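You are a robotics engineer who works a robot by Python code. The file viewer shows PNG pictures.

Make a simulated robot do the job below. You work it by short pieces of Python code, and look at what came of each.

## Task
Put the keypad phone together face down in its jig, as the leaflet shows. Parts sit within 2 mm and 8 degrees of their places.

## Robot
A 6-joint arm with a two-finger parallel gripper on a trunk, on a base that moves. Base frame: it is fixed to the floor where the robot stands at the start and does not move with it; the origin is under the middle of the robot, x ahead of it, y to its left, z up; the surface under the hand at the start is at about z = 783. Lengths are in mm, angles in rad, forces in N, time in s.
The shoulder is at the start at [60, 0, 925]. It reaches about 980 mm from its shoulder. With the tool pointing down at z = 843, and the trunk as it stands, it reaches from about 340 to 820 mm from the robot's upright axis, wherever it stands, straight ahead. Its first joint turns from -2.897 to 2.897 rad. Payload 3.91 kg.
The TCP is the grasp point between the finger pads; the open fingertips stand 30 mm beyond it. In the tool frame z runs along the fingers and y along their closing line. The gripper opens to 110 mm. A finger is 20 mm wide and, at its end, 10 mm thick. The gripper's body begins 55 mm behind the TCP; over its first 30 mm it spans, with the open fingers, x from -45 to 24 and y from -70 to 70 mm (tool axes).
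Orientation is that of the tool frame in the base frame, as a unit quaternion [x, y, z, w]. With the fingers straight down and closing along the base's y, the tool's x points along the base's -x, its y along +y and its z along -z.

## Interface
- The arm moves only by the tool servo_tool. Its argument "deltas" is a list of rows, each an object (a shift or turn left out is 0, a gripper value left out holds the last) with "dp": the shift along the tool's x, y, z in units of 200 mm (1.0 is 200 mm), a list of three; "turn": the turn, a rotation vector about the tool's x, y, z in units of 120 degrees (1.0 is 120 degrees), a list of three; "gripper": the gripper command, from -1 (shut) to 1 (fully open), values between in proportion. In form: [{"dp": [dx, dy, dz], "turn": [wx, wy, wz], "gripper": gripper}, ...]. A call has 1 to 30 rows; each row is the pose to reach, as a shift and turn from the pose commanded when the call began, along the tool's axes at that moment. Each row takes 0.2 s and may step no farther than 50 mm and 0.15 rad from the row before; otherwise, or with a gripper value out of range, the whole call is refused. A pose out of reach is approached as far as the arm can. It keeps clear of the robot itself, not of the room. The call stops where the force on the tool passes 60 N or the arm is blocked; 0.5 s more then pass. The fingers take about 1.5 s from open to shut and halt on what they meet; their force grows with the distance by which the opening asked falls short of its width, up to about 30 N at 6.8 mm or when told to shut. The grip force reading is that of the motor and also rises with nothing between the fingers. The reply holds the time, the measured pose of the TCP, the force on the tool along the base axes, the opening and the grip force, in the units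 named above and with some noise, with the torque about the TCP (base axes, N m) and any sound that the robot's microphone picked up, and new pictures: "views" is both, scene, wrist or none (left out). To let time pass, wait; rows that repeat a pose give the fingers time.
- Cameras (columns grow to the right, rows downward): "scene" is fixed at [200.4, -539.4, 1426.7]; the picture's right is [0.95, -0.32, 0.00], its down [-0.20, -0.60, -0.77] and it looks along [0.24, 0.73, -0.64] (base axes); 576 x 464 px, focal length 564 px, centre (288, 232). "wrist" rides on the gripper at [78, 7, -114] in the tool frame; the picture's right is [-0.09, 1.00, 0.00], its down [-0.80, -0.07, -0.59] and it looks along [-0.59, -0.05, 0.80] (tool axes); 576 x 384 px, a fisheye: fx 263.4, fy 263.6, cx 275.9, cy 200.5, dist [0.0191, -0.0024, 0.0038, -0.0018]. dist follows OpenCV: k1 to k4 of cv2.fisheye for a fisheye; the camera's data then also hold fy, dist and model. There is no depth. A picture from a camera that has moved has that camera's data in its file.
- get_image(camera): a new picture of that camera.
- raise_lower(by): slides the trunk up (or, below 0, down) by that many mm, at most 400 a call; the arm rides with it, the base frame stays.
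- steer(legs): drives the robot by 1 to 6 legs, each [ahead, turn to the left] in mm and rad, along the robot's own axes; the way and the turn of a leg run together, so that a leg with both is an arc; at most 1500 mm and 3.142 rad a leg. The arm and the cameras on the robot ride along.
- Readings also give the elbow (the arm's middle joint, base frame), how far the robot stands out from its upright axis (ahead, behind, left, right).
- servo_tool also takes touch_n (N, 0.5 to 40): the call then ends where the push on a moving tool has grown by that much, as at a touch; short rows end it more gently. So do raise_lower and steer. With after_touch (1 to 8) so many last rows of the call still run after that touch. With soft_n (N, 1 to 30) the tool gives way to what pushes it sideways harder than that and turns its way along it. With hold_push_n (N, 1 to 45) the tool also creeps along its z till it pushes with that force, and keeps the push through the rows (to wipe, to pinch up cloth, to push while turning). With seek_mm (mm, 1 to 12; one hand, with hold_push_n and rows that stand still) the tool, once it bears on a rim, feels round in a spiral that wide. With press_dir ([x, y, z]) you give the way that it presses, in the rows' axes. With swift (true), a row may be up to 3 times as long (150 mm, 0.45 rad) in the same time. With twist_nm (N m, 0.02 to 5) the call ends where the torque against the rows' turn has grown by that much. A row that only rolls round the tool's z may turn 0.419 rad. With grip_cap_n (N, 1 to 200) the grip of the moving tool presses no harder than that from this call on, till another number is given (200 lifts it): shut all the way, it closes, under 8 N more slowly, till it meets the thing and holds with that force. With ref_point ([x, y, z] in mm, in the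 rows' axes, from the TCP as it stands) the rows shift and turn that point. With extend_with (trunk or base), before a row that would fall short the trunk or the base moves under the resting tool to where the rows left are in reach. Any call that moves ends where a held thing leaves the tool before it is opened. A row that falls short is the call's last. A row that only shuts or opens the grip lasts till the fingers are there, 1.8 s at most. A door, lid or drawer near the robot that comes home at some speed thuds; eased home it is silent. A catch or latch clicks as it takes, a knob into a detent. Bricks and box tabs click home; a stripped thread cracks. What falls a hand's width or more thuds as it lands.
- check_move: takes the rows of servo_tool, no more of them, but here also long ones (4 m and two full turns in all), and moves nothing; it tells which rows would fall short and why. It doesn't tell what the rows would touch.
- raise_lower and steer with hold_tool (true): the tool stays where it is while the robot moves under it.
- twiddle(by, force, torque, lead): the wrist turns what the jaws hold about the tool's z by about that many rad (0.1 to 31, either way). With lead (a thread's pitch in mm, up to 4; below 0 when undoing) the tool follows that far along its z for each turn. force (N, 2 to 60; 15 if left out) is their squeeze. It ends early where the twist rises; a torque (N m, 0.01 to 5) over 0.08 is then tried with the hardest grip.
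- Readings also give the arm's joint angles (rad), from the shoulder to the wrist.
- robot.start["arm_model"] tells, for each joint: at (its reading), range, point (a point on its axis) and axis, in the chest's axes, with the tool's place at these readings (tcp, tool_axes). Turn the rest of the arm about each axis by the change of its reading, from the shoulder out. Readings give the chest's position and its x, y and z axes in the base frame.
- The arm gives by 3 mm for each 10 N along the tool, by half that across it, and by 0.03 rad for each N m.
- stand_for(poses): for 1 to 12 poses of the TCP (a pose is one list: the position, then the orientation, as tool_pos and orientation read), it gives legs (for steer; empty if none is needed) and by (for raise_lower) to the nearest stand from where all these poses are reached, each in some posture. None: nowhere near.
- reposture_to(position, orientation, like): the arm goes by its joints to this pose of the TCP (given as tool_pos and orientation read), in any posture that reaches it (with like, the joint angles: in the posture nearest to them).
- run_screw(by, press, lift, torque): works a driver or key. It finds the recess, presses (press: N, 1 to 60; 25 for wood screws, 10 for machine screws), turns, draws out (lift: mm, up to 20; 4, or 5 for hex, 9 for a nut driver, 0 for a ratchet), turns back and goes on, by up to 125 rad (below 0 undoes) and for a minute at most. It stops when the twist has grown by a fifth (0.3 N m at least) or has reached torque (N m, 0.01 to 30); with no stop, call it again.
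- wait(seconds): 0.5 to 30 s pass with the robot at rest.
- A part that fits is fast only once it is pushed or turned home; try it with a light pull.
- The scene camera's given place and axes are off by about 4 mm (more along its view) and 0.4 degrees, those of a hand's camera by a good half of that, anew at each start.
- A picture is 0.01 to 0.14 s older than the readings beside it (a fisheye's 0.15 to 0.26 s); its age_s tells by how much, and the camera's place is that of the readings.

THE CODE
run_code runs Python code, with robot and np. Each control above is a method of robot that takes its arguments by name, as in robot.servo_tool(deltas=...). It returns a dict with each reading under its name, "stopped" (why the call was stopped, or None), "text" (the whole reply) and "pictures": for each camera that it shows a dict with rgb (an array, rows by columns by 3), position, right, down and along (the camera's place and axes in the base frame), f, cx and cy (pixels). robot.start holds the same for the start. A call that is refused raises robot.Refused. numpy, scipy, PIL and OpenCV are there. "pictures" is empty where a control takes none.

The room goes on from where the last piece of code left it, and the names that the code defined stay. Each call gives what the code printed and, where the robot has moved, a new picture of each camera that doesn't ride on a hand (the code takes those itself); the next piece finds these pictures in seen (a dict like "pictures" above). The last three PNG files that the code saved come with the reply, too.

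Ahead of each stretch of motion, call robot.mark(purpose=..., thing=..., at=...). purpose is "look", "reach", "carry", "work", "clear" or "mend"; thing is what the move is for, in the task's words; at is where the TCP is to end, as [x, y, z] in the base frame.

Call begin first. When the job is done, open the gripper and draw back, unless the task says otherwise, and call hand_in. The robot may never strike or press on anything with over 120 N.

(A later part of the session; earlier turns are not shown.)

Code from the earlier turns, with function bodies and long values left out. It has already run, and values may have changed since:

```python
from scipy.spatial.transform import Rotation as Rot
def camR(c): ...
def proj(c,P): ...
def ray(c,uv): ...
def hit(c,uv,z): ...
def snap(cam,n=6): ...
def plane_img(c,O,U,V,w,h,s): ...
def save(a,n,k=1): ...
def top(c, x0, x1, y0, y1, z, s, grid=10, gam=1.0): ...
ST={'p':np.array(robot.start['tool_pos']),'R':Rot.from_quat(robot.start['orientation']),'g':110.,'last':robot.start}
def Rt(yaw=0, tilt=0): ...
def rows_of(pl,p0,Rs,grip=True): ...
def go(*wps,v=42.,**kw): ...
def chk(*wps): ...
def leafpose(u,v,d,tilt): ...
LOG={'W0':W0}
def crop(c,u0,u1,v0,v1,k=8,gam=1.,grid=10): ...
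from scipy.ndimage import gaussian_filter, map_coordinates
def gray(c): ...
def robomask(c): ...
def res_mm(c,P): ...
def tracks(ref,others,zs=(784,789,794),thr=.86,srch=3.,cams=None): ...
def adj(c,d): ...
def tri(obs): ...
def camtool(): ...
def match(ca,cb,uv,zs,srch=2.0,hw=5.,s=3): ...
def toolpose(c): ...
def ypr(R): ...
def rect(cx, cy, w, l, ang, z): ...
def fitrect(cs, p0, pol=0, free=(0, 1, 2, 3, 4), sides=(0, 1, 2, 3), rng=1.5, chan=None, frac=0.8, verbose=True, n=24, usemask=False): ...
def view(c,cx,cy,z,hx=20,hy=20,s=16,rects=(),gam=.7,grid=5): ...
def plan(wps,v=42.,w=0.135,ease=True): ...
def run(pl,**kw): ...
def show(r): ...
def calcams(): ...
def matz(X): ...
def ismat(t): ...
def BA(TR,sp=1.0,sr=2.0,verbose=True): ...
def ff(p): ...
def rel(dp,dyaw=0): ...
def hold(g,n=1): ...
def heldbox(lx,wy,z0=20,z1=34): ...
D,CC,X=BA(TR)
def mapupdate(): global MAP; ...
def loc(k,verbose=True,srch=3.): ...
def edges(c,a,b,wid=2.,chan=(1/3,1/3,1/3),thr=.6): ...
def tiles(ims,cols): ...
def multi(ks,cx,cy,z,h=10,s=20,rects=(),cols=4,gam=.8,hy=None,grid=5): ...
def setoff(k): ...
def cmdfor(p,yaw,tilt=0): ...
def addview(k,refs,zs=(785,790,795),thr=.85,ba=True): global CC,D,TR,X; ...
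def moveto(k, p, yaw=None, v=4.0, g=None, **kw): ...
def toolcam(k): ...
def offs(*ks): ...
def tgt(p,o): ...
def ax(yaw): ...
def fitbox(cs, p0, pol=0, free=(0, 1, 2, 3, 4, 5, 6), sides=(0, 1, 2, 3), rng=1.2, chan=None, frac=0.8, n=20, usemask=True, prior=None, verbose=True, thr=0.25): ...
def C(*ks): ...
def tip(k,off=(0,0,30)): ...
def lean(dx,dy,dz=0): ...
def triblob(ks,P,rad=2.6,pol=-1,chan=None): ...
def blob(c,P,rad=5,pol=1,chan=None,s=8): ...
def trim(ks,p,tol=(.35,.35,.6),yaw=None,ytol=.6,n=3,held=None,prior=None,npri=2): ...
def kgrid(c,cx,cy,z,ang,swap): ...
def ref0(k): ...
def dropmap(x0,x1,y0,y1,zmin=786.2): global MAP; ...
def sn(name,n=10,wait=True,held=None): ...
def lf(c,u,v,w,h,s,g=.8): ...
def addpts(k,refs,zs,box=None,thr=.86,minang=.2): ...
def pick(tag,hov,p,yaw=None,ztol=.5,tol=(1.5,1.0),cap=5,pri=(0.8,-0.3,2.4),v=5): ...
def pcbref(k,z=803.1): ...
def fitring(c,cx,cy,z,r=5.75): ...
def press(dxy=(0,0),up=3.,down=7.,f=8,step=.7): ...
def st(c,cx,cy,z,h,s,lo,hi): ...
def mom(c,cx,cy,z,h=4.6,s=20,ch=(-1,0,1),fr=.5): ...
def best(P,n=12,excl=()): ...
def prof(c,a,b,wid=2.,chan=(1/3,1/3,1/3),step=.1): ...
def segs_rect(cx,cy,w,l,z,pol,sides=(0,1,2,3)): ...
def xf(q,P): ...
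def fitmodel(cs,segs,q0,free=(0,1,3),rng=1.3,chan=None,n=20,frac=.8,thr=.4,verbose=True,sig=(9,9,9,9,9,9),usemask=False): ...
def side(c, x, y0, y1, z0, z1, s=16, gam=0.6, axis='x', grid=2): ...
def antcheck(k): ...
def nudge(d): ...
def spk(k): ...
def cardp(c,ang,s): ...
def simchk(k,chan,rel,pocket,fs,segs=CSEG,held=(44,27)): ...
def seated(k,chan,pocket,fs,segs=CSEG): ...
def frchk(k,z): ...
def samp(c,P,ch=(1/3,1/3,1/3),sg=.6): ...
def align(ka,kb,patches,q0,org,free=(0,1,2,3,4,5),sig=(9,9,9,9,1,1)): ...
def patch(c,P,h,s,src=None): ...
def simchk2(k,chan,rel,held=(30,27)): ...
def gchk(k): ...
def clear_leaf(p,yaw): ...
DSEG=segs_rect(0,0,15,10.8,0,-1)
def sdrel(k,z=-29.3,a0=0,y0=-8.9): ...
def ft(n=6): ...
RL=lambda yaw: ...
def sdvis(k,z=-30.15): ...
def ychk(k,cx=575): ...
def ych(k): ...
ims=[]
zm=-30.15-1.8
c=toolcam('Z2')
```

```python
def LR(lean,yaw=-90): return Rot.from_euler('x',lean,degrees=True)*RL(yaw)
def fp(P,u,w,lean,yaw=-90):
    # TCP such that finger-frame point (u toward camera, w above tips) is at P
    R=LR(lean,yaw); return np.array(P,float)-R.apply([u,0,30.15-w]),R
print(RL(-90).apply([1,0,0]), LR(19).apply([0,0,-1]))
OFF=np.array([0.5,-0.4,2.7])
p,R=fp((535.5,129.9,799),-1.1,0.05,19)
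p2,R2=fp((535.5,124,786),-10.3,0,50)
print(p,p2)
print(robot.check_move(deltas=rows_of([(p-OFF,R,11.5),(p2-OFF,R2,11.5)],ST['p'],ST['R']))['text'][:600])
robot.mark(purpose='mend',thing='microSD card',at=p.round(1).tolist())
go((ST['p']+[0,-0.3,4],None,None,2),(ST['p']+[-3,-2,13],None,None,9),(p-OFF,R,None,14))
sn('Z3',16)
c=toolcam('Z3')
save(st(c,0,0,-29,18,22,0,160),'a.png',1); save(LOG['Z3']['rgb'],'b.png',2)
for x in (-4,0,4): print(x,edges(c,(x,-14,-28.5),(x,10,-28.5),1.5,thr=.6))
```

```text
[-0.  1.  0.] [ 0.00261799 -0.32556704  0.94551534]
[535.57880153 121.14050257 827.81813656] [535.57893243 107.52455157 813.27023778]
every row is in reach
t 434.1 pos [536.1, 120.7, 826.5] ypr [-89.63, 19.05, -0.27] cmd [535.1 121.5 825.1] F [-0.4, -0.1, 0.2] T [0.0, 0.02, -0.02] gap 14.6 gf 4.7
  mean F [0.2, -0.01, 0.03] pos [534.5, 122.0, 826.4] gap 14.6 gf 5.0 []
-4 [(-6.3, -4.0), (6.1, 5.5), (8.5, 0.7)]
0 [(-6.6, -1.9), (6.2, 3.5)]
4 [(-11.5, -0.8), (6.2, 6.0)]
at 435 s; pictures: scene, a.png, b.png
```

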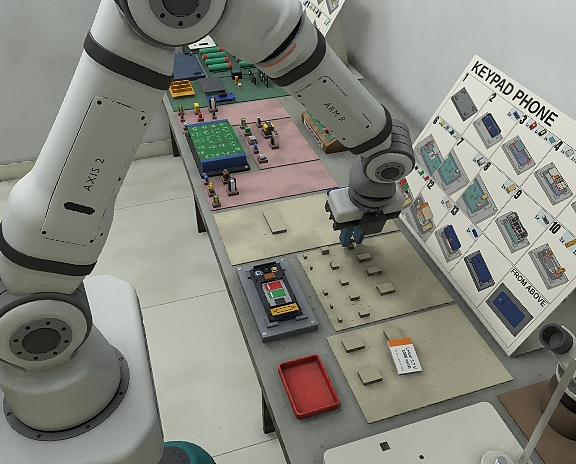

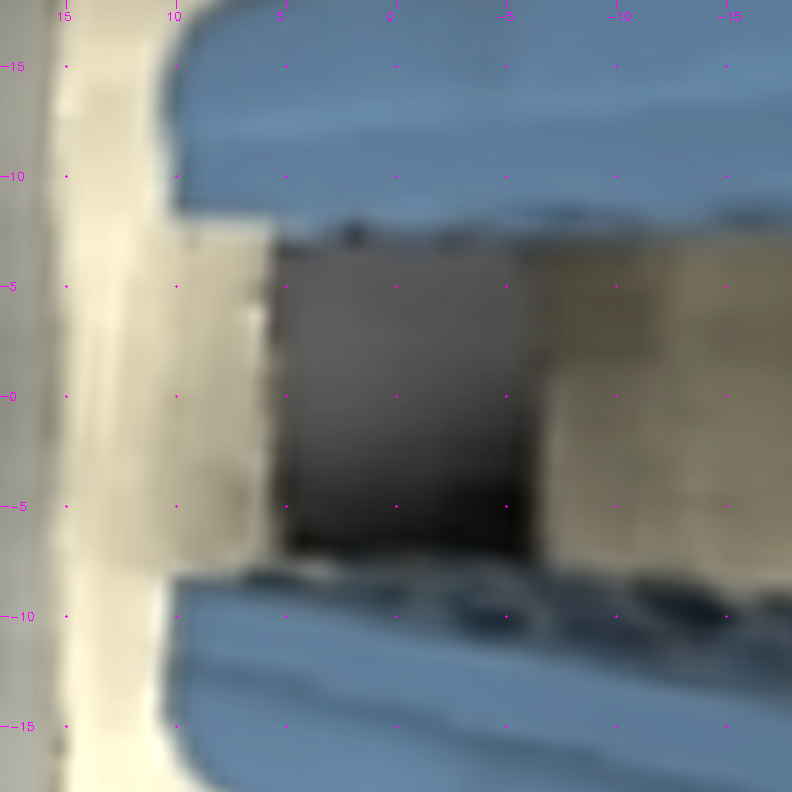

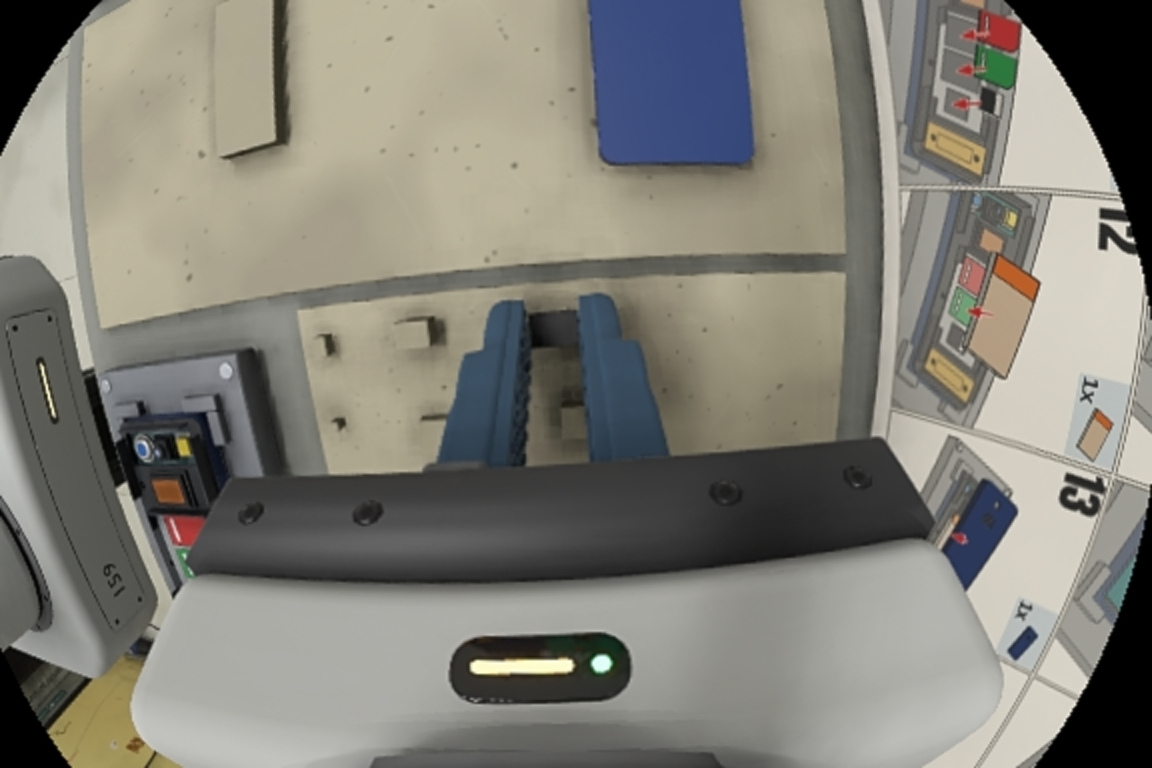

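```python
try: p,R=loc('Z3')
except Exception as e: print('ERR',e)
ks=[k for k in CC if k in LOG]
sc=[]
for k in ks:
    c=CC[k]; 
    try:
        uv=proj(c,np.array([[535.5,130,792.]]))[0]
    except: continue
    if 5<uv[0]<570 and 5<uv[1]<225 and 'mask' in c and c['mask'][int(uv[1]),int(uv[0])]>0: sc.append((res_mm(c,np.array([535.5,130,792.])),k))
sc.sort(); print([(round(a,2),k) for a,k in sc[:30]])
save(multi([k for a,k in sc[:12]],535.5,130,792,h=12,s=16,rects=[(535.5,129.9,9,9.8,0,792)],cols=4),'a.png',1)
```

```text
Z3 n 49 med 0.13 d [ 0.2  0.2 -1.2 -0.1  0.8 -2.2] TRUE [535.59 121.09 829.64] [-89.73  19.03  -0.31] read [534.5 122.  826.4] cmd [535.08 121.54 825.12]
[(np.float64(0.55), 'Y1'), (np.float64(0.56), 'R2a'), (np.float64(0.56), 'R2b'), (np.float64(0.56), 'R2c'), (np.float64(0.56), 'X7'), (np.float64(0.56), 'X10'), (np.float64(0.56), 'X6'), (np.float64(0.56), 'X11'), (np.float64(0.57), 'X5'), (np.float64(0.57), 'X2'), (np.float64(0.57), 'X9'), (np.float64(0.57), 'X3'), (np.float64(0.57), 'X8'), (np.float64(0.57), 'X12'), (np.float64(0.58), 'X4'), (np.float64(0.59), 'R1'), (np.float64(0.6), 'X1'), (np.float64(0.6), 'Y3'), (np.float64(0.65), 'Z3'), (np.float64(0.65), 'Y5'), (np.float64(0.67), 'G3'), (np.float64(0.67), 'G2'), (np.float64(0.7), 'G1'), (np.float64(0.7), 'Y6'), (np.float64(0.71), 'C5'), (np.float64(0.71), 'Y2'), (np.float64(0.71), 'C3'), (np.float64(0.71), 'C4'), (np.float64(0.71), 'Y4'), (np.float64(0.73), 'C2')]
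at 435 s; pictures: a.png
```

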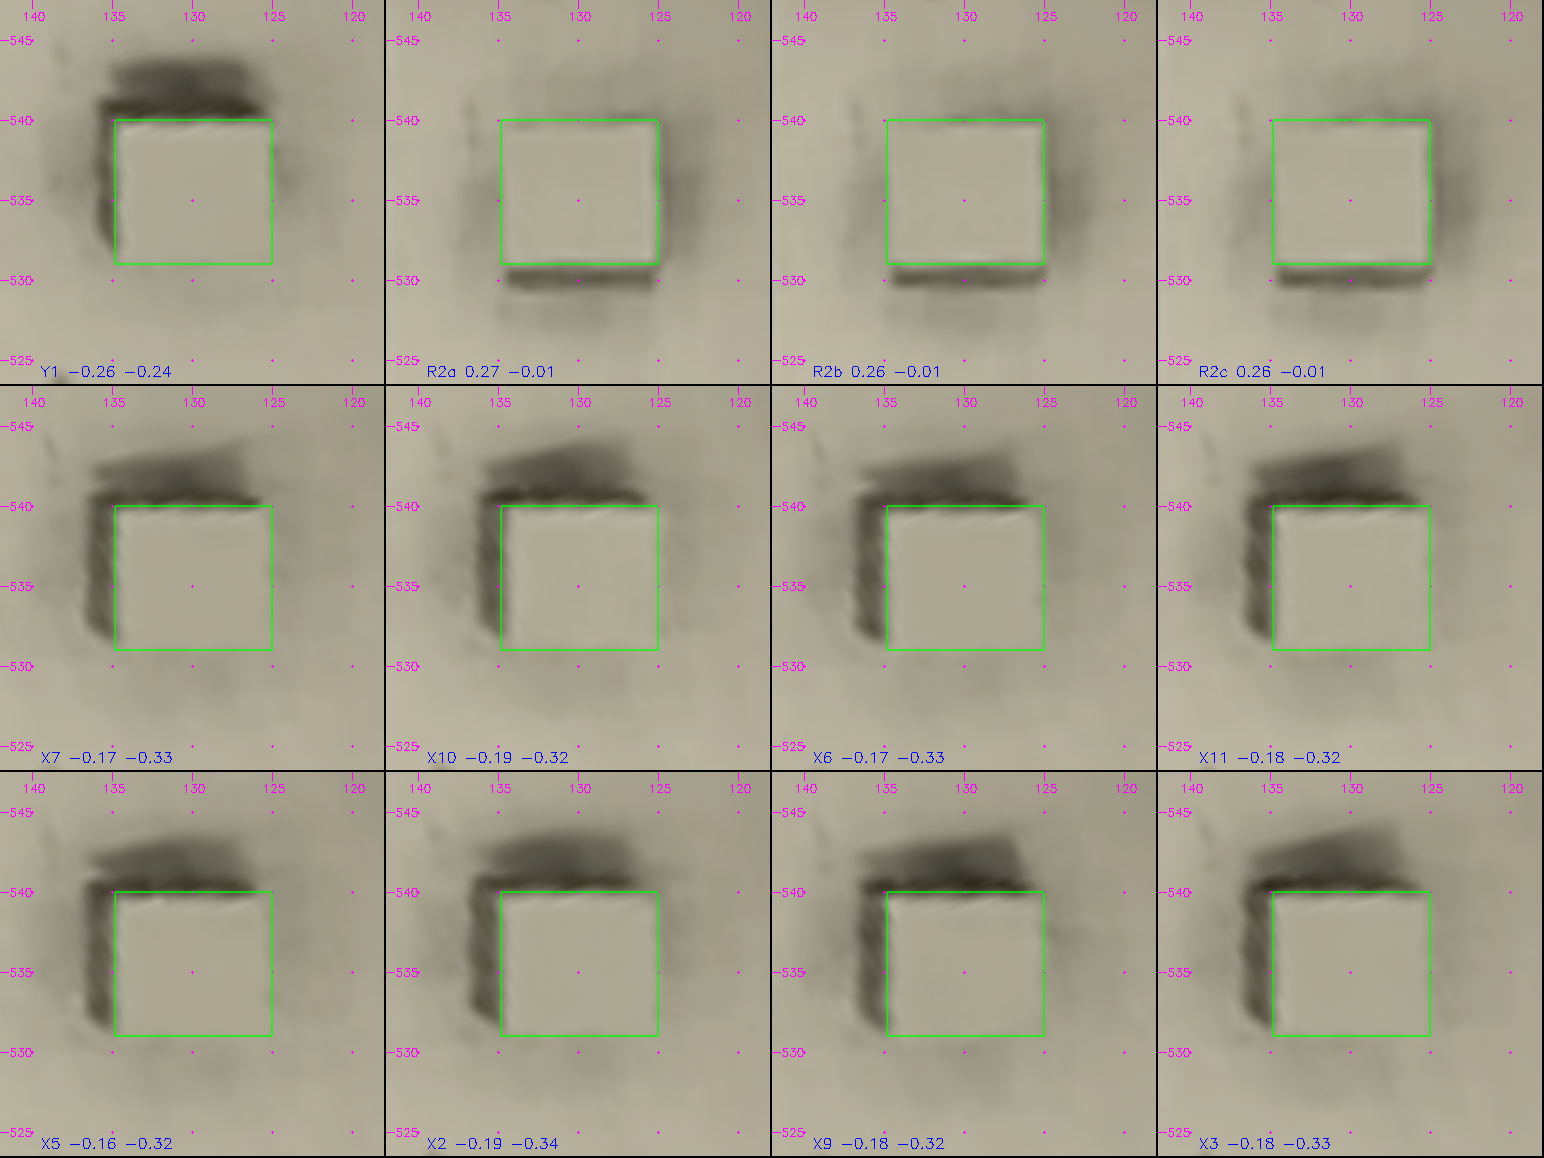

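```python
robot.mark(purpose='mend',thing='microSD card',at=[535.6,121.1,821.4])
go((ST['p']+[0,0,-5.5],None,None,3),(ST['p']+[0,0,-7.8],None,None,1.2))
sn('Z4',16); p,R=loc('Z4')
print('card',p+R.apply([-1.1,0,30.1]))
c=toolcam('Z4')
save(st(c,0,0,-29,18,22,0,160),'a.png',1)
for x in (-4,0,4): print(x,edges(c,(x,-14,-28.5),(x,10,-28.5),1.5,thr=.6))
```

```text
t 435.8 pos [536.1, 121.0, 819.7] ypr [-89.8, 19.04, -0.3] cmd [535.1 121.5 817.3] F [-0.3, 0.1, 2.1] T [0.06, 0.0, 0.01] gap 14.7 gf 4.9
  mean F [0.22, 0.18, 2.4] pos [536.1, 121.0, 819.3] gap 14.7 gf 4.8 []
Z4 n 43 med 0.19 d [-0.3 -0.3 -0.2  0.1 -0.5 -1.8] TRUE [535.26 120.63 821.22] [-89.74  19.09  -0.33] read [536.1 121.  819.3] cmd [535.08 121.54 817.32]
card [535.04407235 129.43260525 792.41293591]
-4 [(-13.0, -0.8), (-6.3, -1.3), (6.1, 3.6), (9.3, 1.7)]
0 [(-13.2, -0.8), (-11.1, -0.6), (6.5, 4.6), (9.6, 1.1)]
4 [(-12.1, -0.9), (6.2, 4.6)]
at 436 s; pictures: scene, a.png
```

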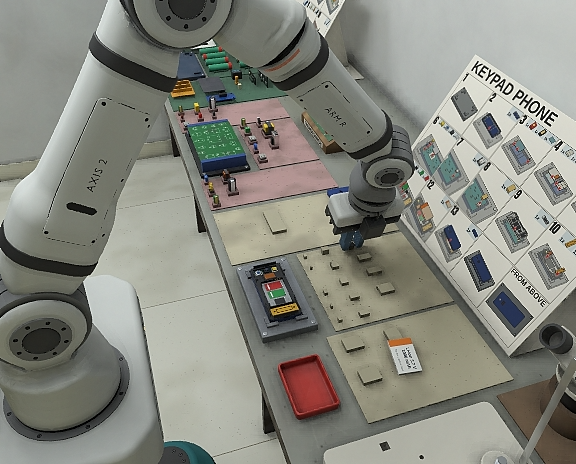

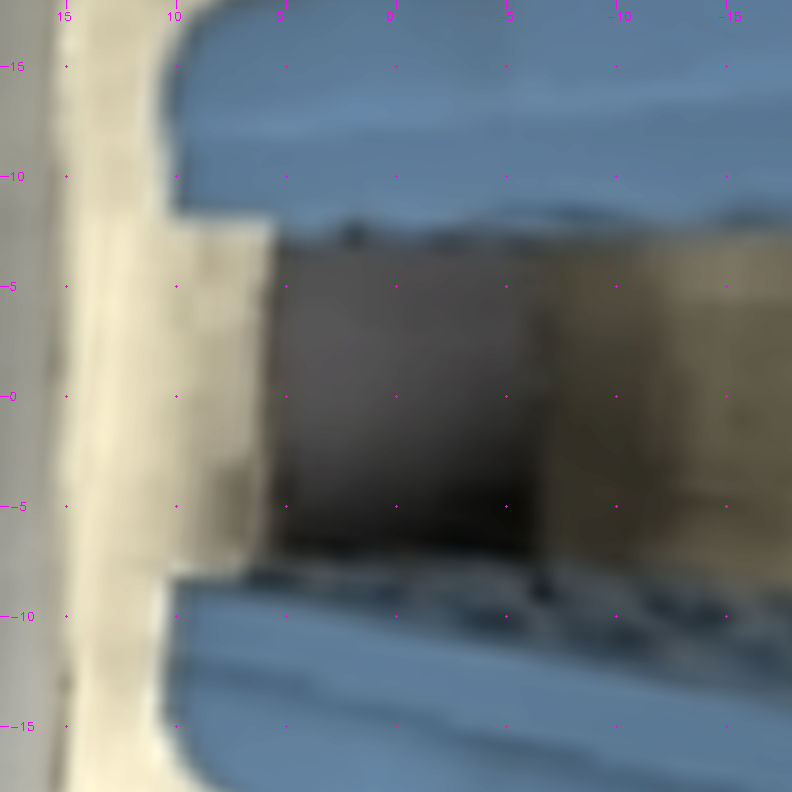

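```python
robot.mark(purpose='mend',thing='microSD card',at=[535.3,107,814])
run(hold(21),grip_cap_n=200)
sn('Z5',12); p,R=loc('Z5')
q=fitmodel([CC['Z5']],DSEG,(535.1,129.6,793,0,0,0),free=(0,1,3),verbose=2)
save(view(CC['Z5'],535.5,130,793,14,14,24,gam=.6,rects=[(*q[:2],15,11,q[3],793),(535.5,129.9,9,9.8,0,792)]),'a.png',1)
print(p-ST['p'])
```

```text
t 436.8 pos [535.6, 120.7, 816.9] ypr [-89.82, 19.12, -0.38] cmd [535.1 121.5 817.3] F [0.3, -0.4, 0.6] T [0.01, -0.03, 0.01] gap 20.6 gf 0.1
   > mean force: [-0.11, -0.13, 1.19]
  mean F [-0.05, 0.26, -0.3] pos [535.6, 120.8, 817.0] gap 20.6 gf 0.0 []
Z5 n 43 med 0.15 d [-0.3 -0.4 -0.2  0.1 -0.5 -2. ] TRUE [535.37 120.68 820.83] [-89.73  19.08  -0.36] read [535.6 120.8 817. ] cmd [535.08 121.54 817.32]
model [535.0, 130.0, 793.0, 2.08, 0.0, 0.0] [(0, 20, 0.16), (1, 20, 0.0), (2, 10, 0.64), (3, 20, -0.0)]
[ 0.28786517 -0.86008767  3.51587923]
at 437 s; pictures: scene, a.png
```

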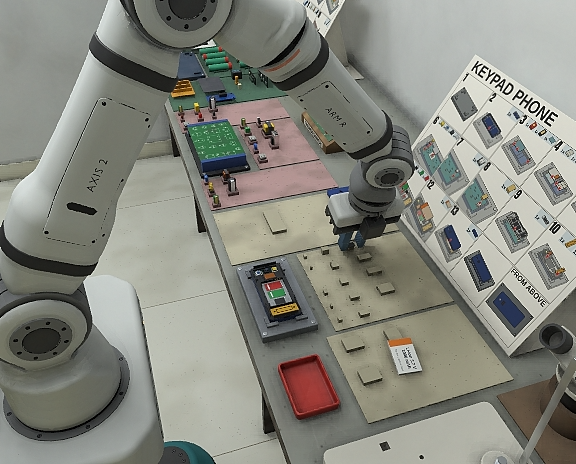

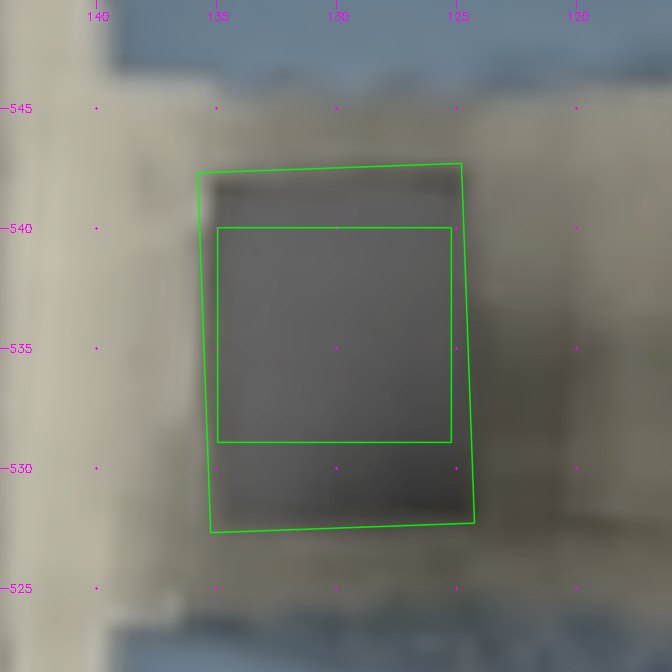

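```python
OFF=np.array([0.3,-0.85,3.5])
p0,R0_=toolpose(CC['Z5'])
E=np.array([535.0,124.3,792.5]); l=R0_.inv().apply(E-p0); u0,w0=l[0],30.15-l[2]; print(u0,w0)
pl=[]
for t in np.linspace(0,1,7)[1:]:
    ln=19+31*t; p,R=fp(E+[0,0,0.8*t],u0+(-5.8-u0)*t,w0+(5.0-w0)*t,ln)
    pl.append((p-OFF,R,21)); print(round(ln),p.round(1),(p+R.apply([-10.3,0,30.15])).round(1))
run(pl)
sn('Z6',12)
save(LOG['Z6']['rgb'],'b.png',2)
p,R=loc('Z6'); print('corner',p+R.apply([-10.3,0,30.15]),'E',p+R.apply([-5.8,0,25.15]),p-ST['p'])
q=fitmodel([CC['Z6']],DSEG,(535.0,129.9,793,0,0,0),free=(0,1,3),verbose=2)
save(view(CC['Z6'],535.5,130,793,14,14,24,gam=.6,rects=[(*q[:2],15,11,q[3],793),(535.5,129.9,9,9.8,0,792)]),'a.png',1)
```

```text
-5.8399614422629105 2.187234513888253
24 [535.1 118.4 820.1] [535.  121.3 788.4]
29 [535.1 116.1 819.2] [535.  121.9 787.9]
34 [535.1 114.1 818.1] [535.  122.6 787.4]
40 [535.1 112.1 816.8] [535.  123.4 787. ]
45 [535.1 110.4 815.4] [535.  124.3 786.8]
50 [535.1 108.8 813.9] [535.  125.2 786.6]
t 439.0 pos [535.9, 107.7, 811.9] ypr [-89.82, 50.12, -0.18] cmd [534.8 109.6 810.4] F [0.4, 0.0, -0.5] T [0.01, 0.02, -0.04] gap 20.6 gf 0.0
  mean F [0.38, 0.27, -0.32] pos [536.0, 107.9, 811.7] gap 20.6 gf 0.1 []
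Z6 n 38 med 0.16 d [-0.5 -1.4 -1.4  1.8 -0.8 -1.6] TRUE [534.69 107.86 813.64] [-89.81  50.14  -0.32] read [536.  107.9 811.7] cmd [534.77 109.61 810.41]
corner [534.46854199 124.39785136 786.41156589] E [534.49943876 123.44436563 793.07038788] [-0.07438817 -1.75420422  3.23288904]
model [534.89, 129.22, 793.0, 0.91, 0.0, 0.0] [(0, 20, 0.12), (1, 19, -0.01), (2, 7, 0.71), (3, 20, 0.06)]
at 439 s; pictures: scene, b.png, a.png
```

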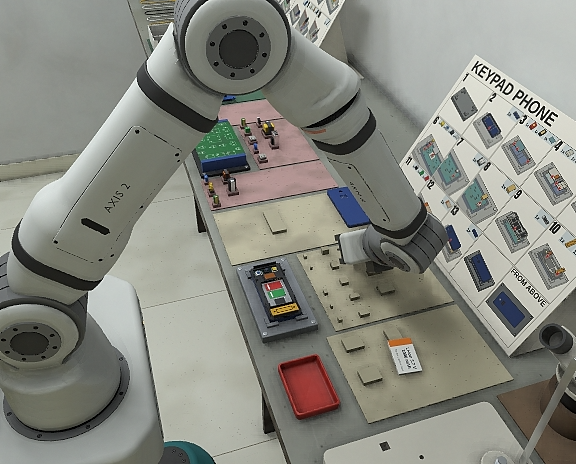

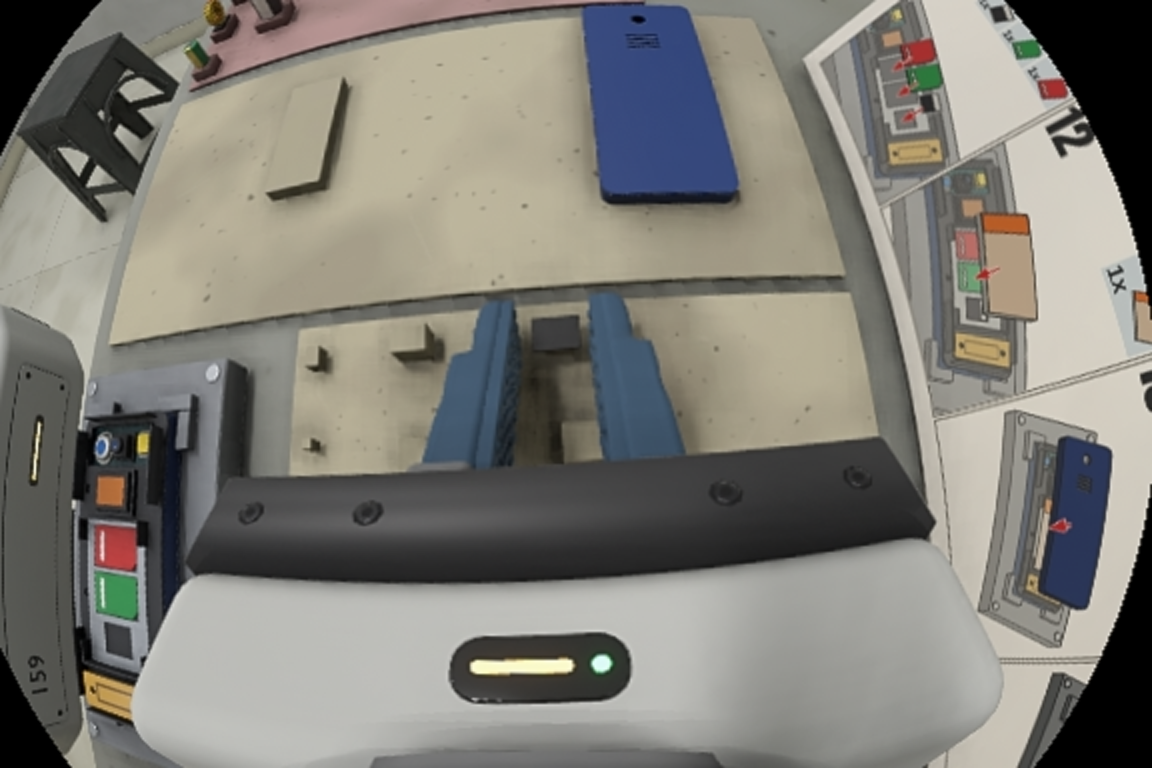

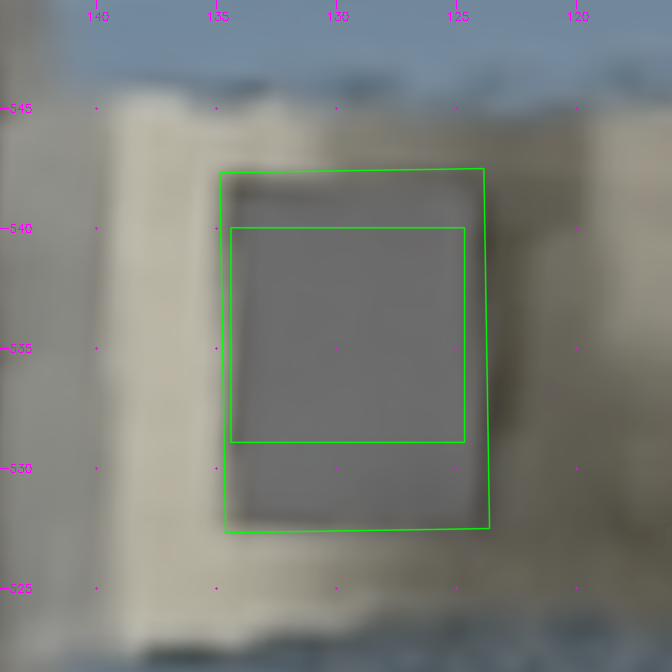

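```python
robot.mark(purpose='mend',thing='microSD card',at=[535,108.5,813])
go((ST['p']+[0.3,0.7,-0.6],None,21,2))
run(hold(11.5),grip_cap_n=3)
sn('Z7',12)
p,R=loc('Z7'); print('corner',p+R.apply([-10.3,0,30.15]),'E',p+R.apply([-5.8,0,25.15]),p-ST['p'])
c=toolcam('Z7')
save(st(c,0,0,-29,18,22,0,160),'a.png',1)
for x in (-4,0,4): print(x,edges(c,(x,-14,-28.5),(x,10,-28.5),1.5,thr=.6), edges(CC['Z7'],(535+x,118,793),(535+x,140,793),1.5,thr=.6))
```

```text
t 439.9 pos [536.4, 109.2, 811.1] ypr [-89.86, 50.01, -0.47] cmd [535.1 110.3 809.8] F [0.2, 0.2, 0.8] T [-0.01, -0.01, -0.02] gap 20.6 gf 0.1
t 440.9 pos [536.7, 109.2, 810.6] ypr [-89.86, 50.01, -0.47] cmd [535.1 110.3 809.8] F [0.1, -0.3, -0.2] T [-0.01, 0.0, 0.0] gap 14.7 gf 3.0
   > mean force: [0.34, -0.04, -0.04]
  mean F [-0.33, 0.13, 0.2] pos [536.7, 109.2, 810.6] gap 14.7 gf 3.0 []
Z7 n 41 med 0.13 d [-0.2 -0.7  0.1  0.7 -1.2 -0.7] TRUE [535.54 108.99 812.97] [-89.82  50.04  -0.34] read [536.7 109.2 810.6] cmd [535.07 110.31 809.81]
corner [535.30108174 125.48662756 785.71430653] E [535.33419011 124.54401428 792.37466569] [ 0.46971946 -1.3209302   3.162511  ]
-4 [(-7.9, -0.6), (-7.1, 0.8), (3.5, 6.1), (6.7, 0.6), (7.6, -2.6)] [(124.2, -0.9), (125.0, 0.7), (134.9, 6.2), (139.0, -2.4)]
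0 [(-7.4, 3.1), (3.8, 5.8), (7.9, -3.4)] [(124.7, 3.1), (135.2, 5.8), (139.3, -3.3)]
4 [(-13.2, -1.1), (-7.7, 2.1), (3.5, 5.7), (7.9, -3.9)] [(119.7, -1.1), (121.2, -0.7), (124.5, 2.5), (135.0, 5.8), (139.4, -3.8)]
at 441 s; pictures: scene, a.png
```

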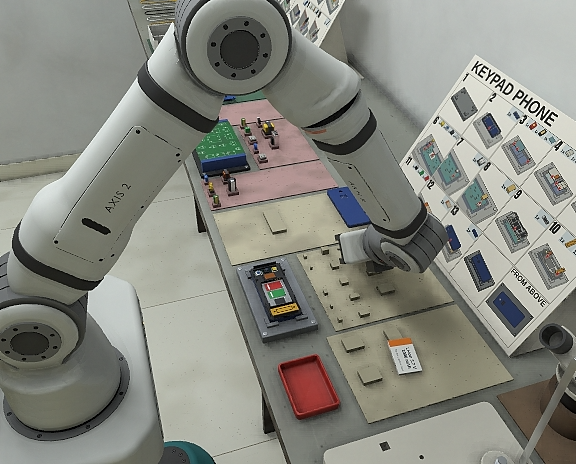

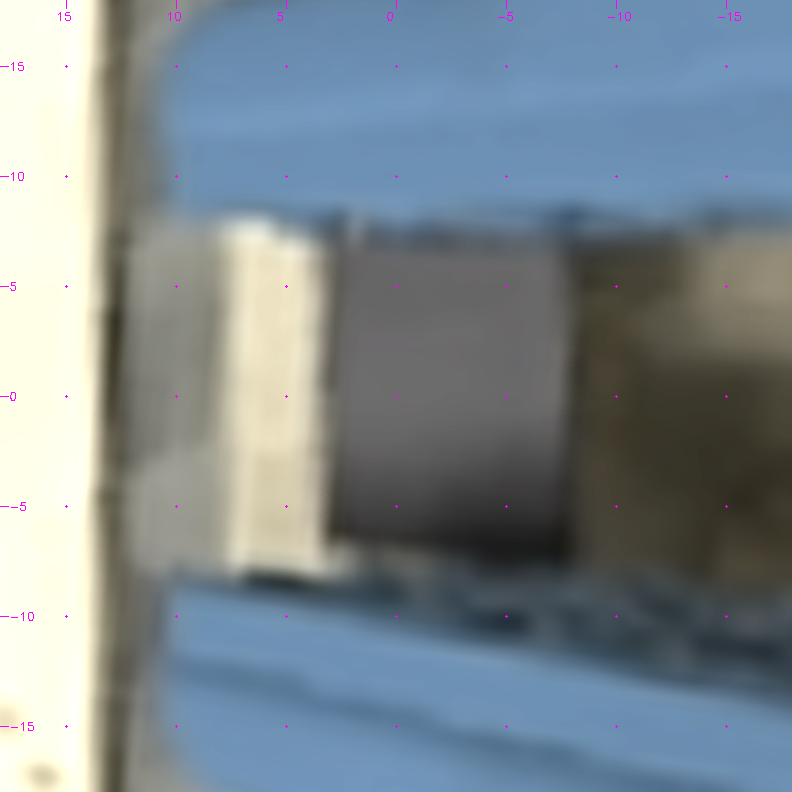

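```python
save(multi(['Y1','R2a','X7','R1'],537,115,792,h=25,s=9,cols=4),'a.png',1)
OFF=np.array([0.45,-0.7,3.0])
UE,WE=-5.8,5.1
p0,_=toolpose(CC['Z7']); E0=p0+toolpose(CC['Z7'])[1].apply([UE,0,30.15-WE])
f1=np.radians(62); E1=np.array([535.5,122.3-11*np.cos(f1),789.3+11*np.sin(f1)]); print(E0,E1)
PL=[]
for t,zz,ty in [(0,3,0),(.1,7.5,.05),(.22,11,.15),(.34,13,.3),(.46,14,.5),(.58,14,.7),(.7,13.2,.85),(.82,12,.95),(.93,10,1),(1,8,1),(1,E1[2]-E0[2],1)]:
    ln=50-62*t; E=E0+(E1-E0)*ty; E[2]=E0[2]+zz; p,R=fp(E,UE,WE,ln); f=np.radians(50-ln)
    PL.append((p-OFF,R,11.5)); print(round(ln),E.round(1),'outer',(E+11*np.array([0,np.cos(f),-np.sin(f)])).round(1),p.round(1))
```

```text
[535.33503852 124.4673643  792.43888454] [535.5        117.13581281 799.01242352]
50 [535.3 124.5 795.4] outer [535.3 135.5 795.4] [535.4 109.  816. ]
44 [535.3 124.1 799.9] outer [535.3 135.  798.8] [535.4 110.9 822. ]
36 [535.4 123.4 803.4] outer [535.4 134.1 800.8] [535.4 113.2 827.1]
29 [535.4 122.3 805.4] outer [535.4 132.5 801.5] [535.5 115.2 830.2]
21 [535.4 120.8 806.4] outer [535.4 130.5 801.2] [535.5 117.  831.9]
14 [535.5 119.3 806.4] outer [535.5 128.2 800. ] [535.5 118.9 832.1]
7 [535.5 118.2 805.6] outer [535.5 126.2 798.1] [535.5 121.1 831.2]
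-1 [535.5 117.5 804.4] outer [535.5 124.4 795.9] [535.6 123.7 829.4]
-8 [535.5 117.1 802.4] outer [535.5 123.  793.1] [535.6 126.2 826.5]
-12 [535.5 117.1 800.4] outer [535.5 122.3 790.7] [535.6 128.  823.7]
-12 [535.5 117.1 799. ] outer [535.5 122.3 789.3] [535.6 128.  822.3]
at 441 s; pictures: a.png
```

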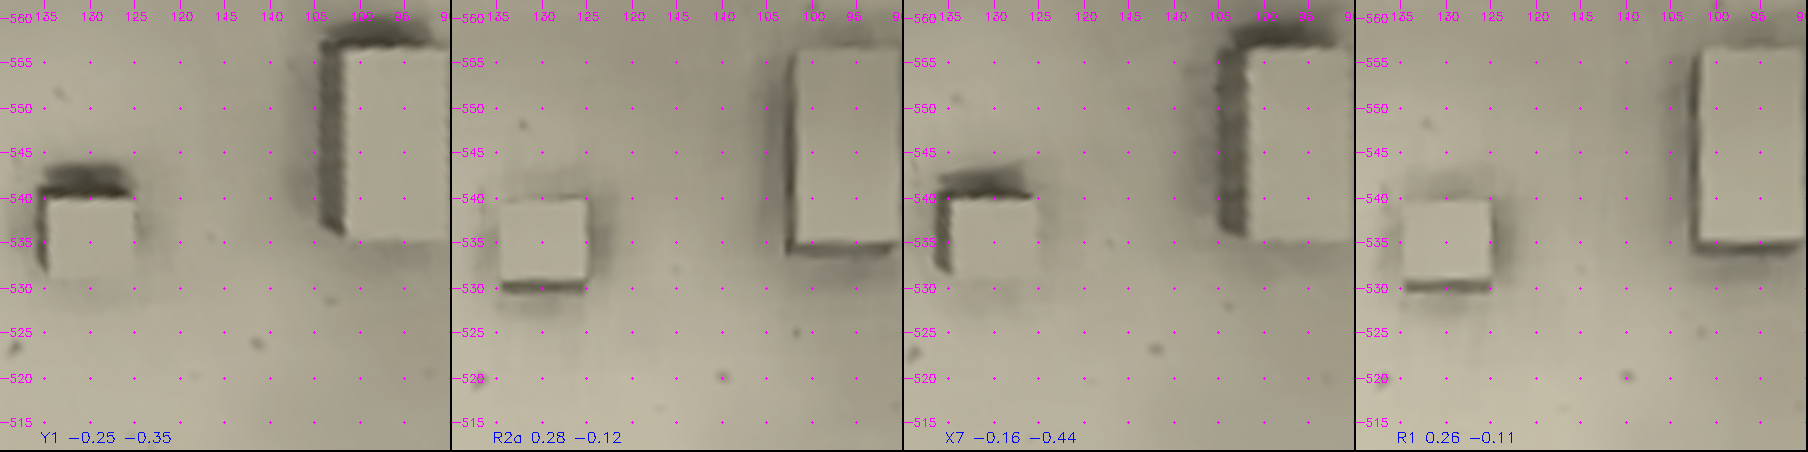

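```python
robot.mark(purpose='mend',thing='microSD card',at=[535.6,128,822.3])
PL=[]
for t,zz,ty in [(0,2.5,0),(.06,7,.05),(.17,11,.15),(.29,13.5,.3),(.41,15,.5),(.53,15.5,.7),(.65,15.5,.9),(.77,15,1),(.88,14.3,1),(.96,13.5,1),(1,12,1),(1,9,1),(1,E1[2]-E0[2],1)]:
    ln=50-62*t; E=E0+(E1-E0)*ty; E[2]=E0[2]+zz; p,R=fp(E,UE,WE,ln); PL.append((p-OFF,R,11.5))
run(PL)
sn('Z8',12)
save(LOG['Z8']['rgb'],'b.png',2)
p,R=loc('Z8'); print('E',p+R.apply([UE,0,30.15-WE]),'outer',p+R.apply([UE+7.07,0,30.15-WE+8.43]),p-ST['p'])
c=toolcam('Z8')
save(st(c,0,0,-29,18,22,0,160),'a.png',1)
for x in (-4,0,4): print(x,edges(c,(x,-14,-28.5),(x,10,-28.5),1.5,thr=.6))
```

```text
t 444.3 pos [537.0, 127.4, 820.4] ypr [-89.87, -11.93, -0.42] cmd [535.1 128.7 819.3] F [-0.4, -0.2, 0.2] T [0.0, 0.02, 0.03] gap 14.7 gf 3.8
  mean F [-0.22, 0.03, -0.07] pos [536.9, 127.4, 820.5] gap 14.7 gf 2.0 []
Z8 n 31 med 0.15 d [ 0.4 -0.1  0.1  0.9  0.5  0.1] TRUE [535.33 127.38 822.7 ] [-89.75 -11.75  -0.34] read [536.9 127.4 820.5] cmd [535.12 128.72 819.31]
E [535.23208818 116.59773384 799.36050027] outer [535.1589533  121.80277087 789.66761418] [ 0.21791063 -1.33965947  3.39512578]
-4 [(-7.8, -5.1), (3.6, 1.3), (4.7, 1.4), (9.3, 0.6)]
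0 [(-13.8, -1.0), (-7.9, -2.1), (4.9, 2.4)]
4 [(-13.7, -1.9), (3.6, 1.5)]
at 445 s; pictures: scene, b.png, a.png
```

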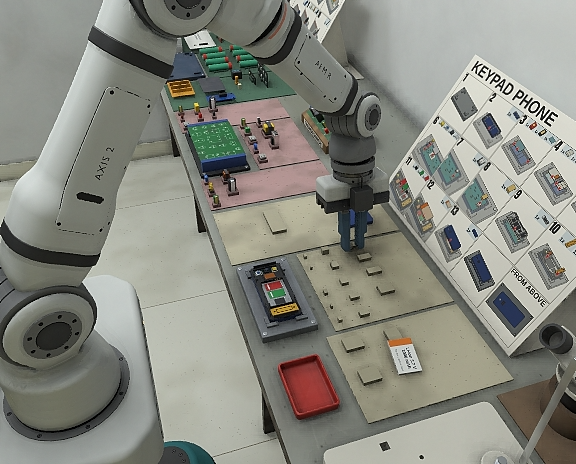

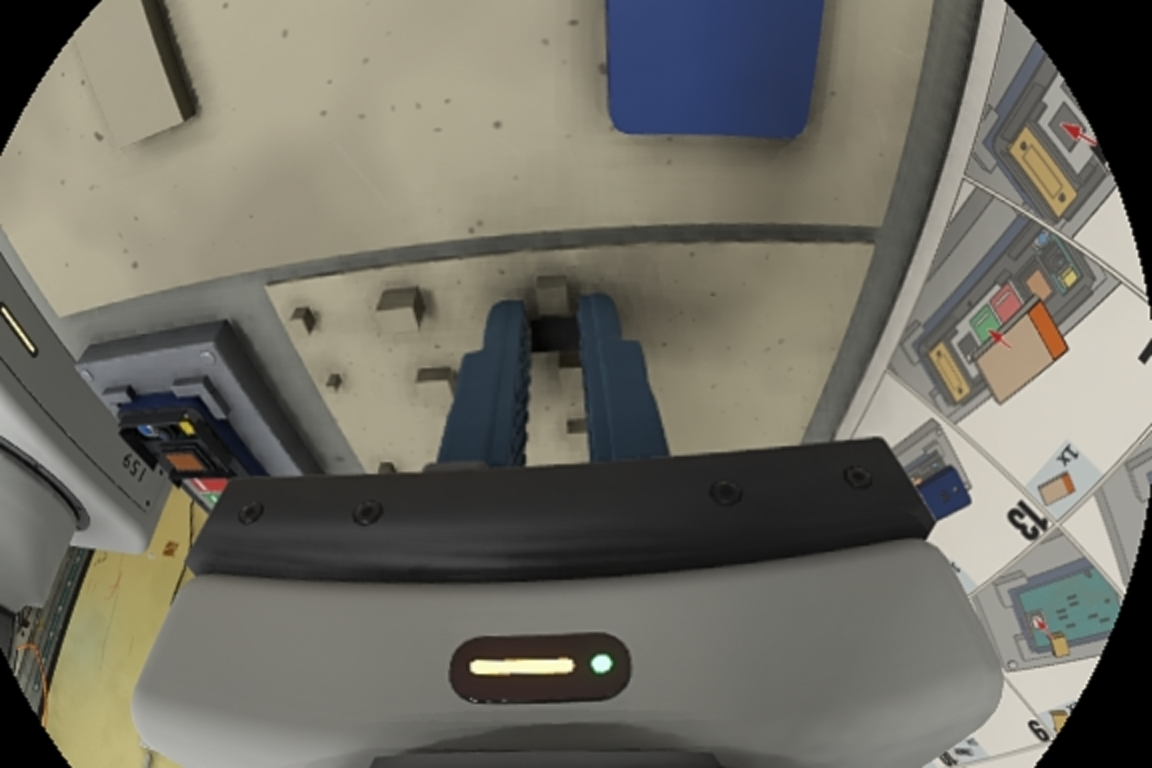

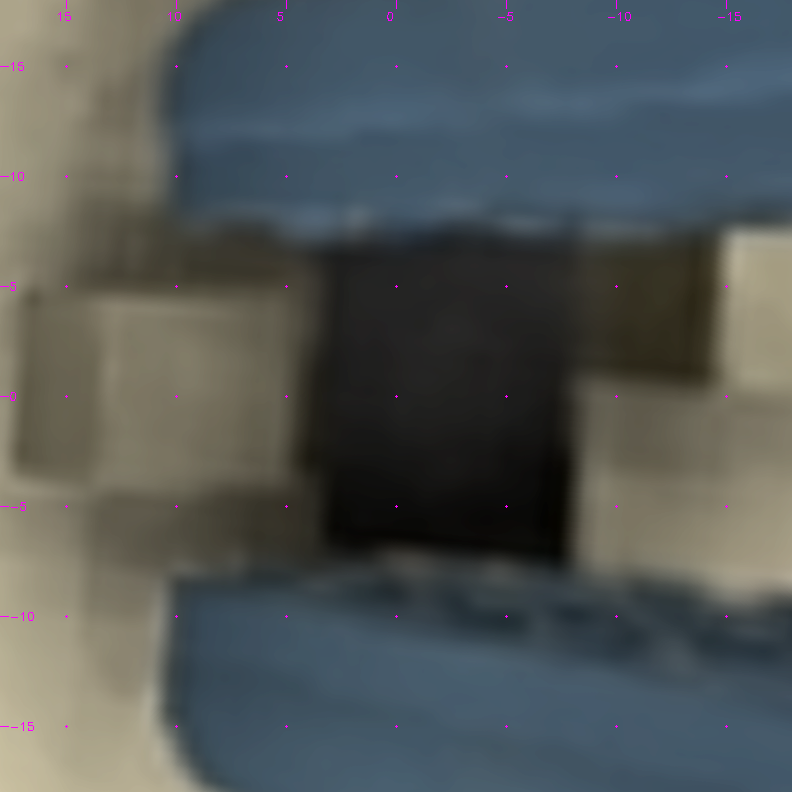

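```python
OFF=np.array([0.25,-1.1,3.25]); UP,WP,Lp,dd=-4.6,3.7,9.1,2.7
def arc(phi,ln=0):
    f=np.radians(phi)
    if phi<=90: P=np.array([535.5,125-0.5*np.sin(f)-Lp*np.cos(f),792-dd+Lp*np.sin(f)])
    else: P=np.array([535.5,125-(Lp-dd)*np.cos(f)-0.5*np.sin(f),792+(Lp-dd)*np.sin(f)-0.5*np.cos(f)])
    p,R=fp(P,UP,WP,ln); return (p-OFF,R,11.5)
PL=[arc(62,-12)]; PL=[((PL[0][0]+ST['p'])/2,PL[0][1],11.5)]+PL+[arc(a,l) for a,l in[(68,-11),(75,-9),(82,-7),(90,-5),(100,-3),(110,-1),(120,0)]]
robot.mark(purpose='mend',thing='microSD card',at=(PL[-1][0]+OFF).round(1).tolist())
run(PL)
sn('Z9',12)
save(LOG['Z9']['rgb'][110:210,220:340],'b.png',8)
p,R=loc('Z9'); print('P',p+R.apply([UP,0,30.15-WP]),p-ST['p'])
c=toolcam('Z9')
save(st(c,0,0,-29,18,22,0,160),'a.png',1)
for x in (-4,0,4): print(x,edges(c,(x,-14,-28.5),(x,10,-28.5),1.5,thr=.6))
```

```text
t 446.9 pos [535.9, 132.3, 822.5] ypr [-89.68, -0.08, -0.08] cmd [535.3 133.5 821. ] F [-0.5, -2.0, 1.8] T [-0.04, -0.01, 0.02] gap 14.8 gf 2.7
  mean F [0.58, -1.47, 0.69] pos [535.8, 132.5, 822.4] gap 14.7 gf 3.1 []
Z9 n 39 med 0.15 d [-0.1 -0.6 -0.5 -0.7 -0.4 -1. ] TRUE [535.39 132.29 825.09] [-89.72  -0.01  -0.02] read [535.8 132.5 822.4] cmd [535.32 133.47 820.99]
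P [535.40555617 127.68967931 798.64024498] [ 0.07439359 -1.17333072  4.09707835]
-4 [(-13.0, -0.6), (-7.9, -4.1), (-7.0, 1.2), (-4.2, 0.9), (4.7, 0.9), (9.4, 0.9)]
0 [(-8.1, -2.9), (-4.6, 1.3), (4.7, 1.2), (8.3, 1.5)]
4 [(-7.9, -1.7), (-4.5, 0.8), (4.6, 0.6), (8.0, 1.7)]
at 447 s; pictures: scene, b.png, a.png
```

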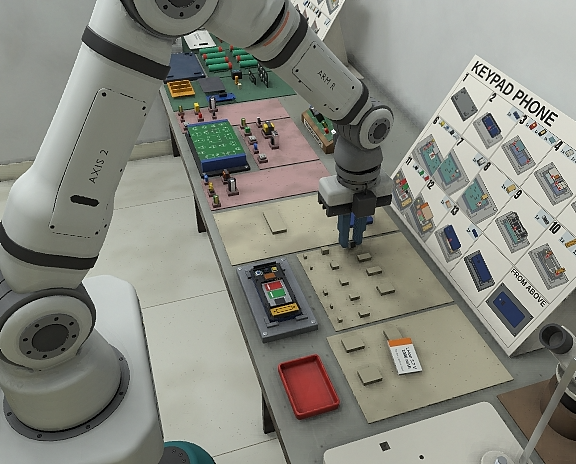

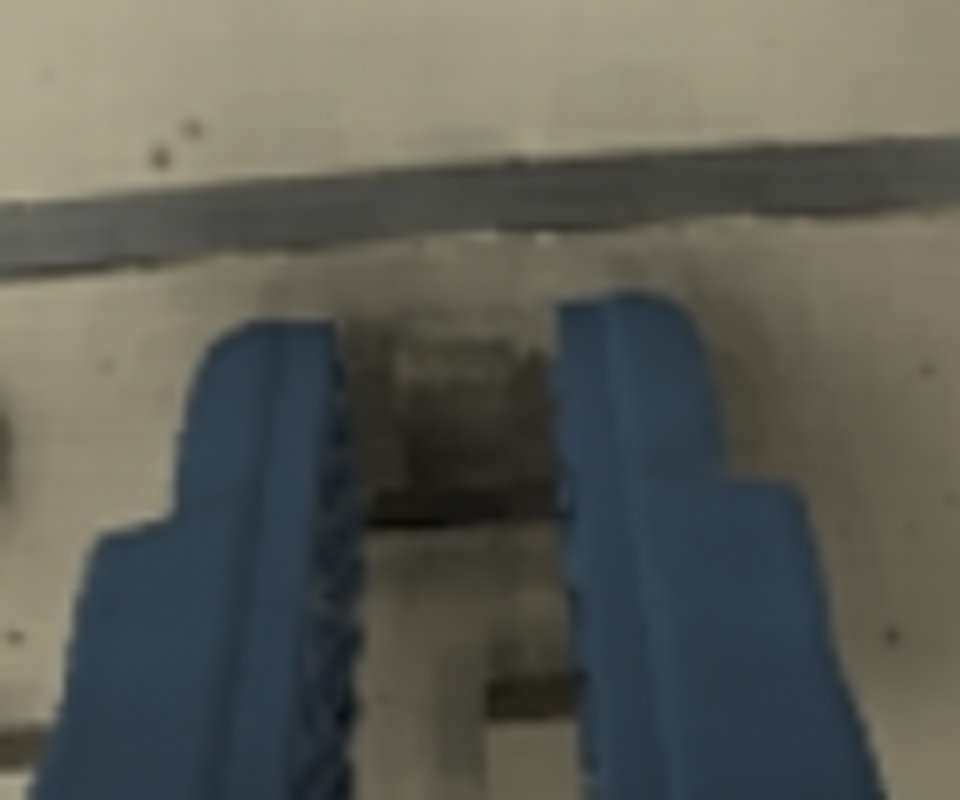

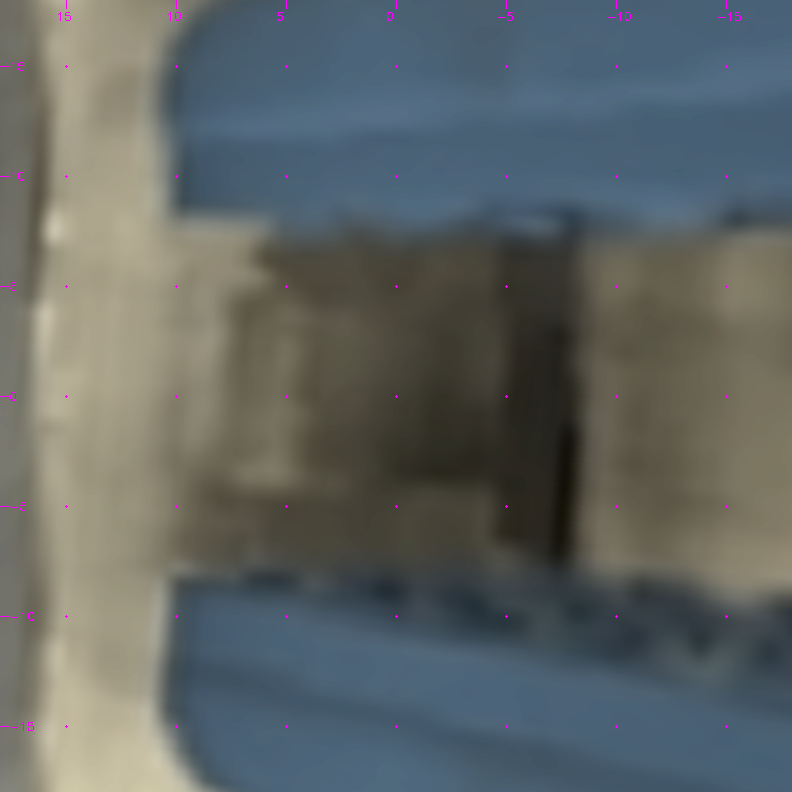

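```python
OFF=np.array([0.1,-1.1,3.6]); UP,WP,Lp,dd=-5.8,5.1,11,2.7
PL=[arc(a) for a in (112,121,130,139,148,157,166,174,180)]
robot.mark(purpose='mend',thing='microSD card',at=(PL[-1][0]+OFF).round(1).tolist())
run(PL)
sn('Z10',12)
save(LOG['Z10']['rgb'][110:210,220:340],'b.png',8)
p,R=loc('Z10'); print('P',p+R.apply([UP,0,30.15-WP]),p-ST['p'])
save(view(CC['Z10'],535.5,130,793,14,14,24,gam=.6,rects=[(535.5,129.9,9,9.8,0,792)]),'a.png',1)
for x in (-4,0,4): print(x,edges(CC['Z10'],(535.4+x,116,793),(535.4+x,140,793),1.5,thr=.6))
```

```text
t 449.3 pos [536.6, 139.3, 816.6] ypr [-89.84, -0.08, -0.08] cmd [535.5 140.2 813.9] F [-0.9, -0.4, 3.5] T [-0.03, 0.01, -0.01] gap 14.7 gf 3.5
  mean F [-0.69, -0.41, 3.27] pos [536.6, 139.3, 816.5] gap 14.7 gf 3.1 []
Z10 n 32 med 0.1 d [-1.   0.2 -0.4 -1.5  1.1 -1. ] TRUE [535.7  139.53 818.65] [-89.74   0.    -0.11] read [536.6 139.3 816.5] cmd [535.47 140.2  813.95]
P [535.67683967 133.72653195 793.59664434] [ 0.23306056 -0.6735144   4.69673143]
-4 [(123.9, 2.3), (134.1, -3.8)]
0 [(118.9, -0.6), (123.6, -3.4), (134.5, 2.4), (139.4, 0.7)]
4 [(123.9, -2.1), (134.4, 1.9), (139.1, 0.7)]
at 450 s; pictures: scene, b.png, a.png
```

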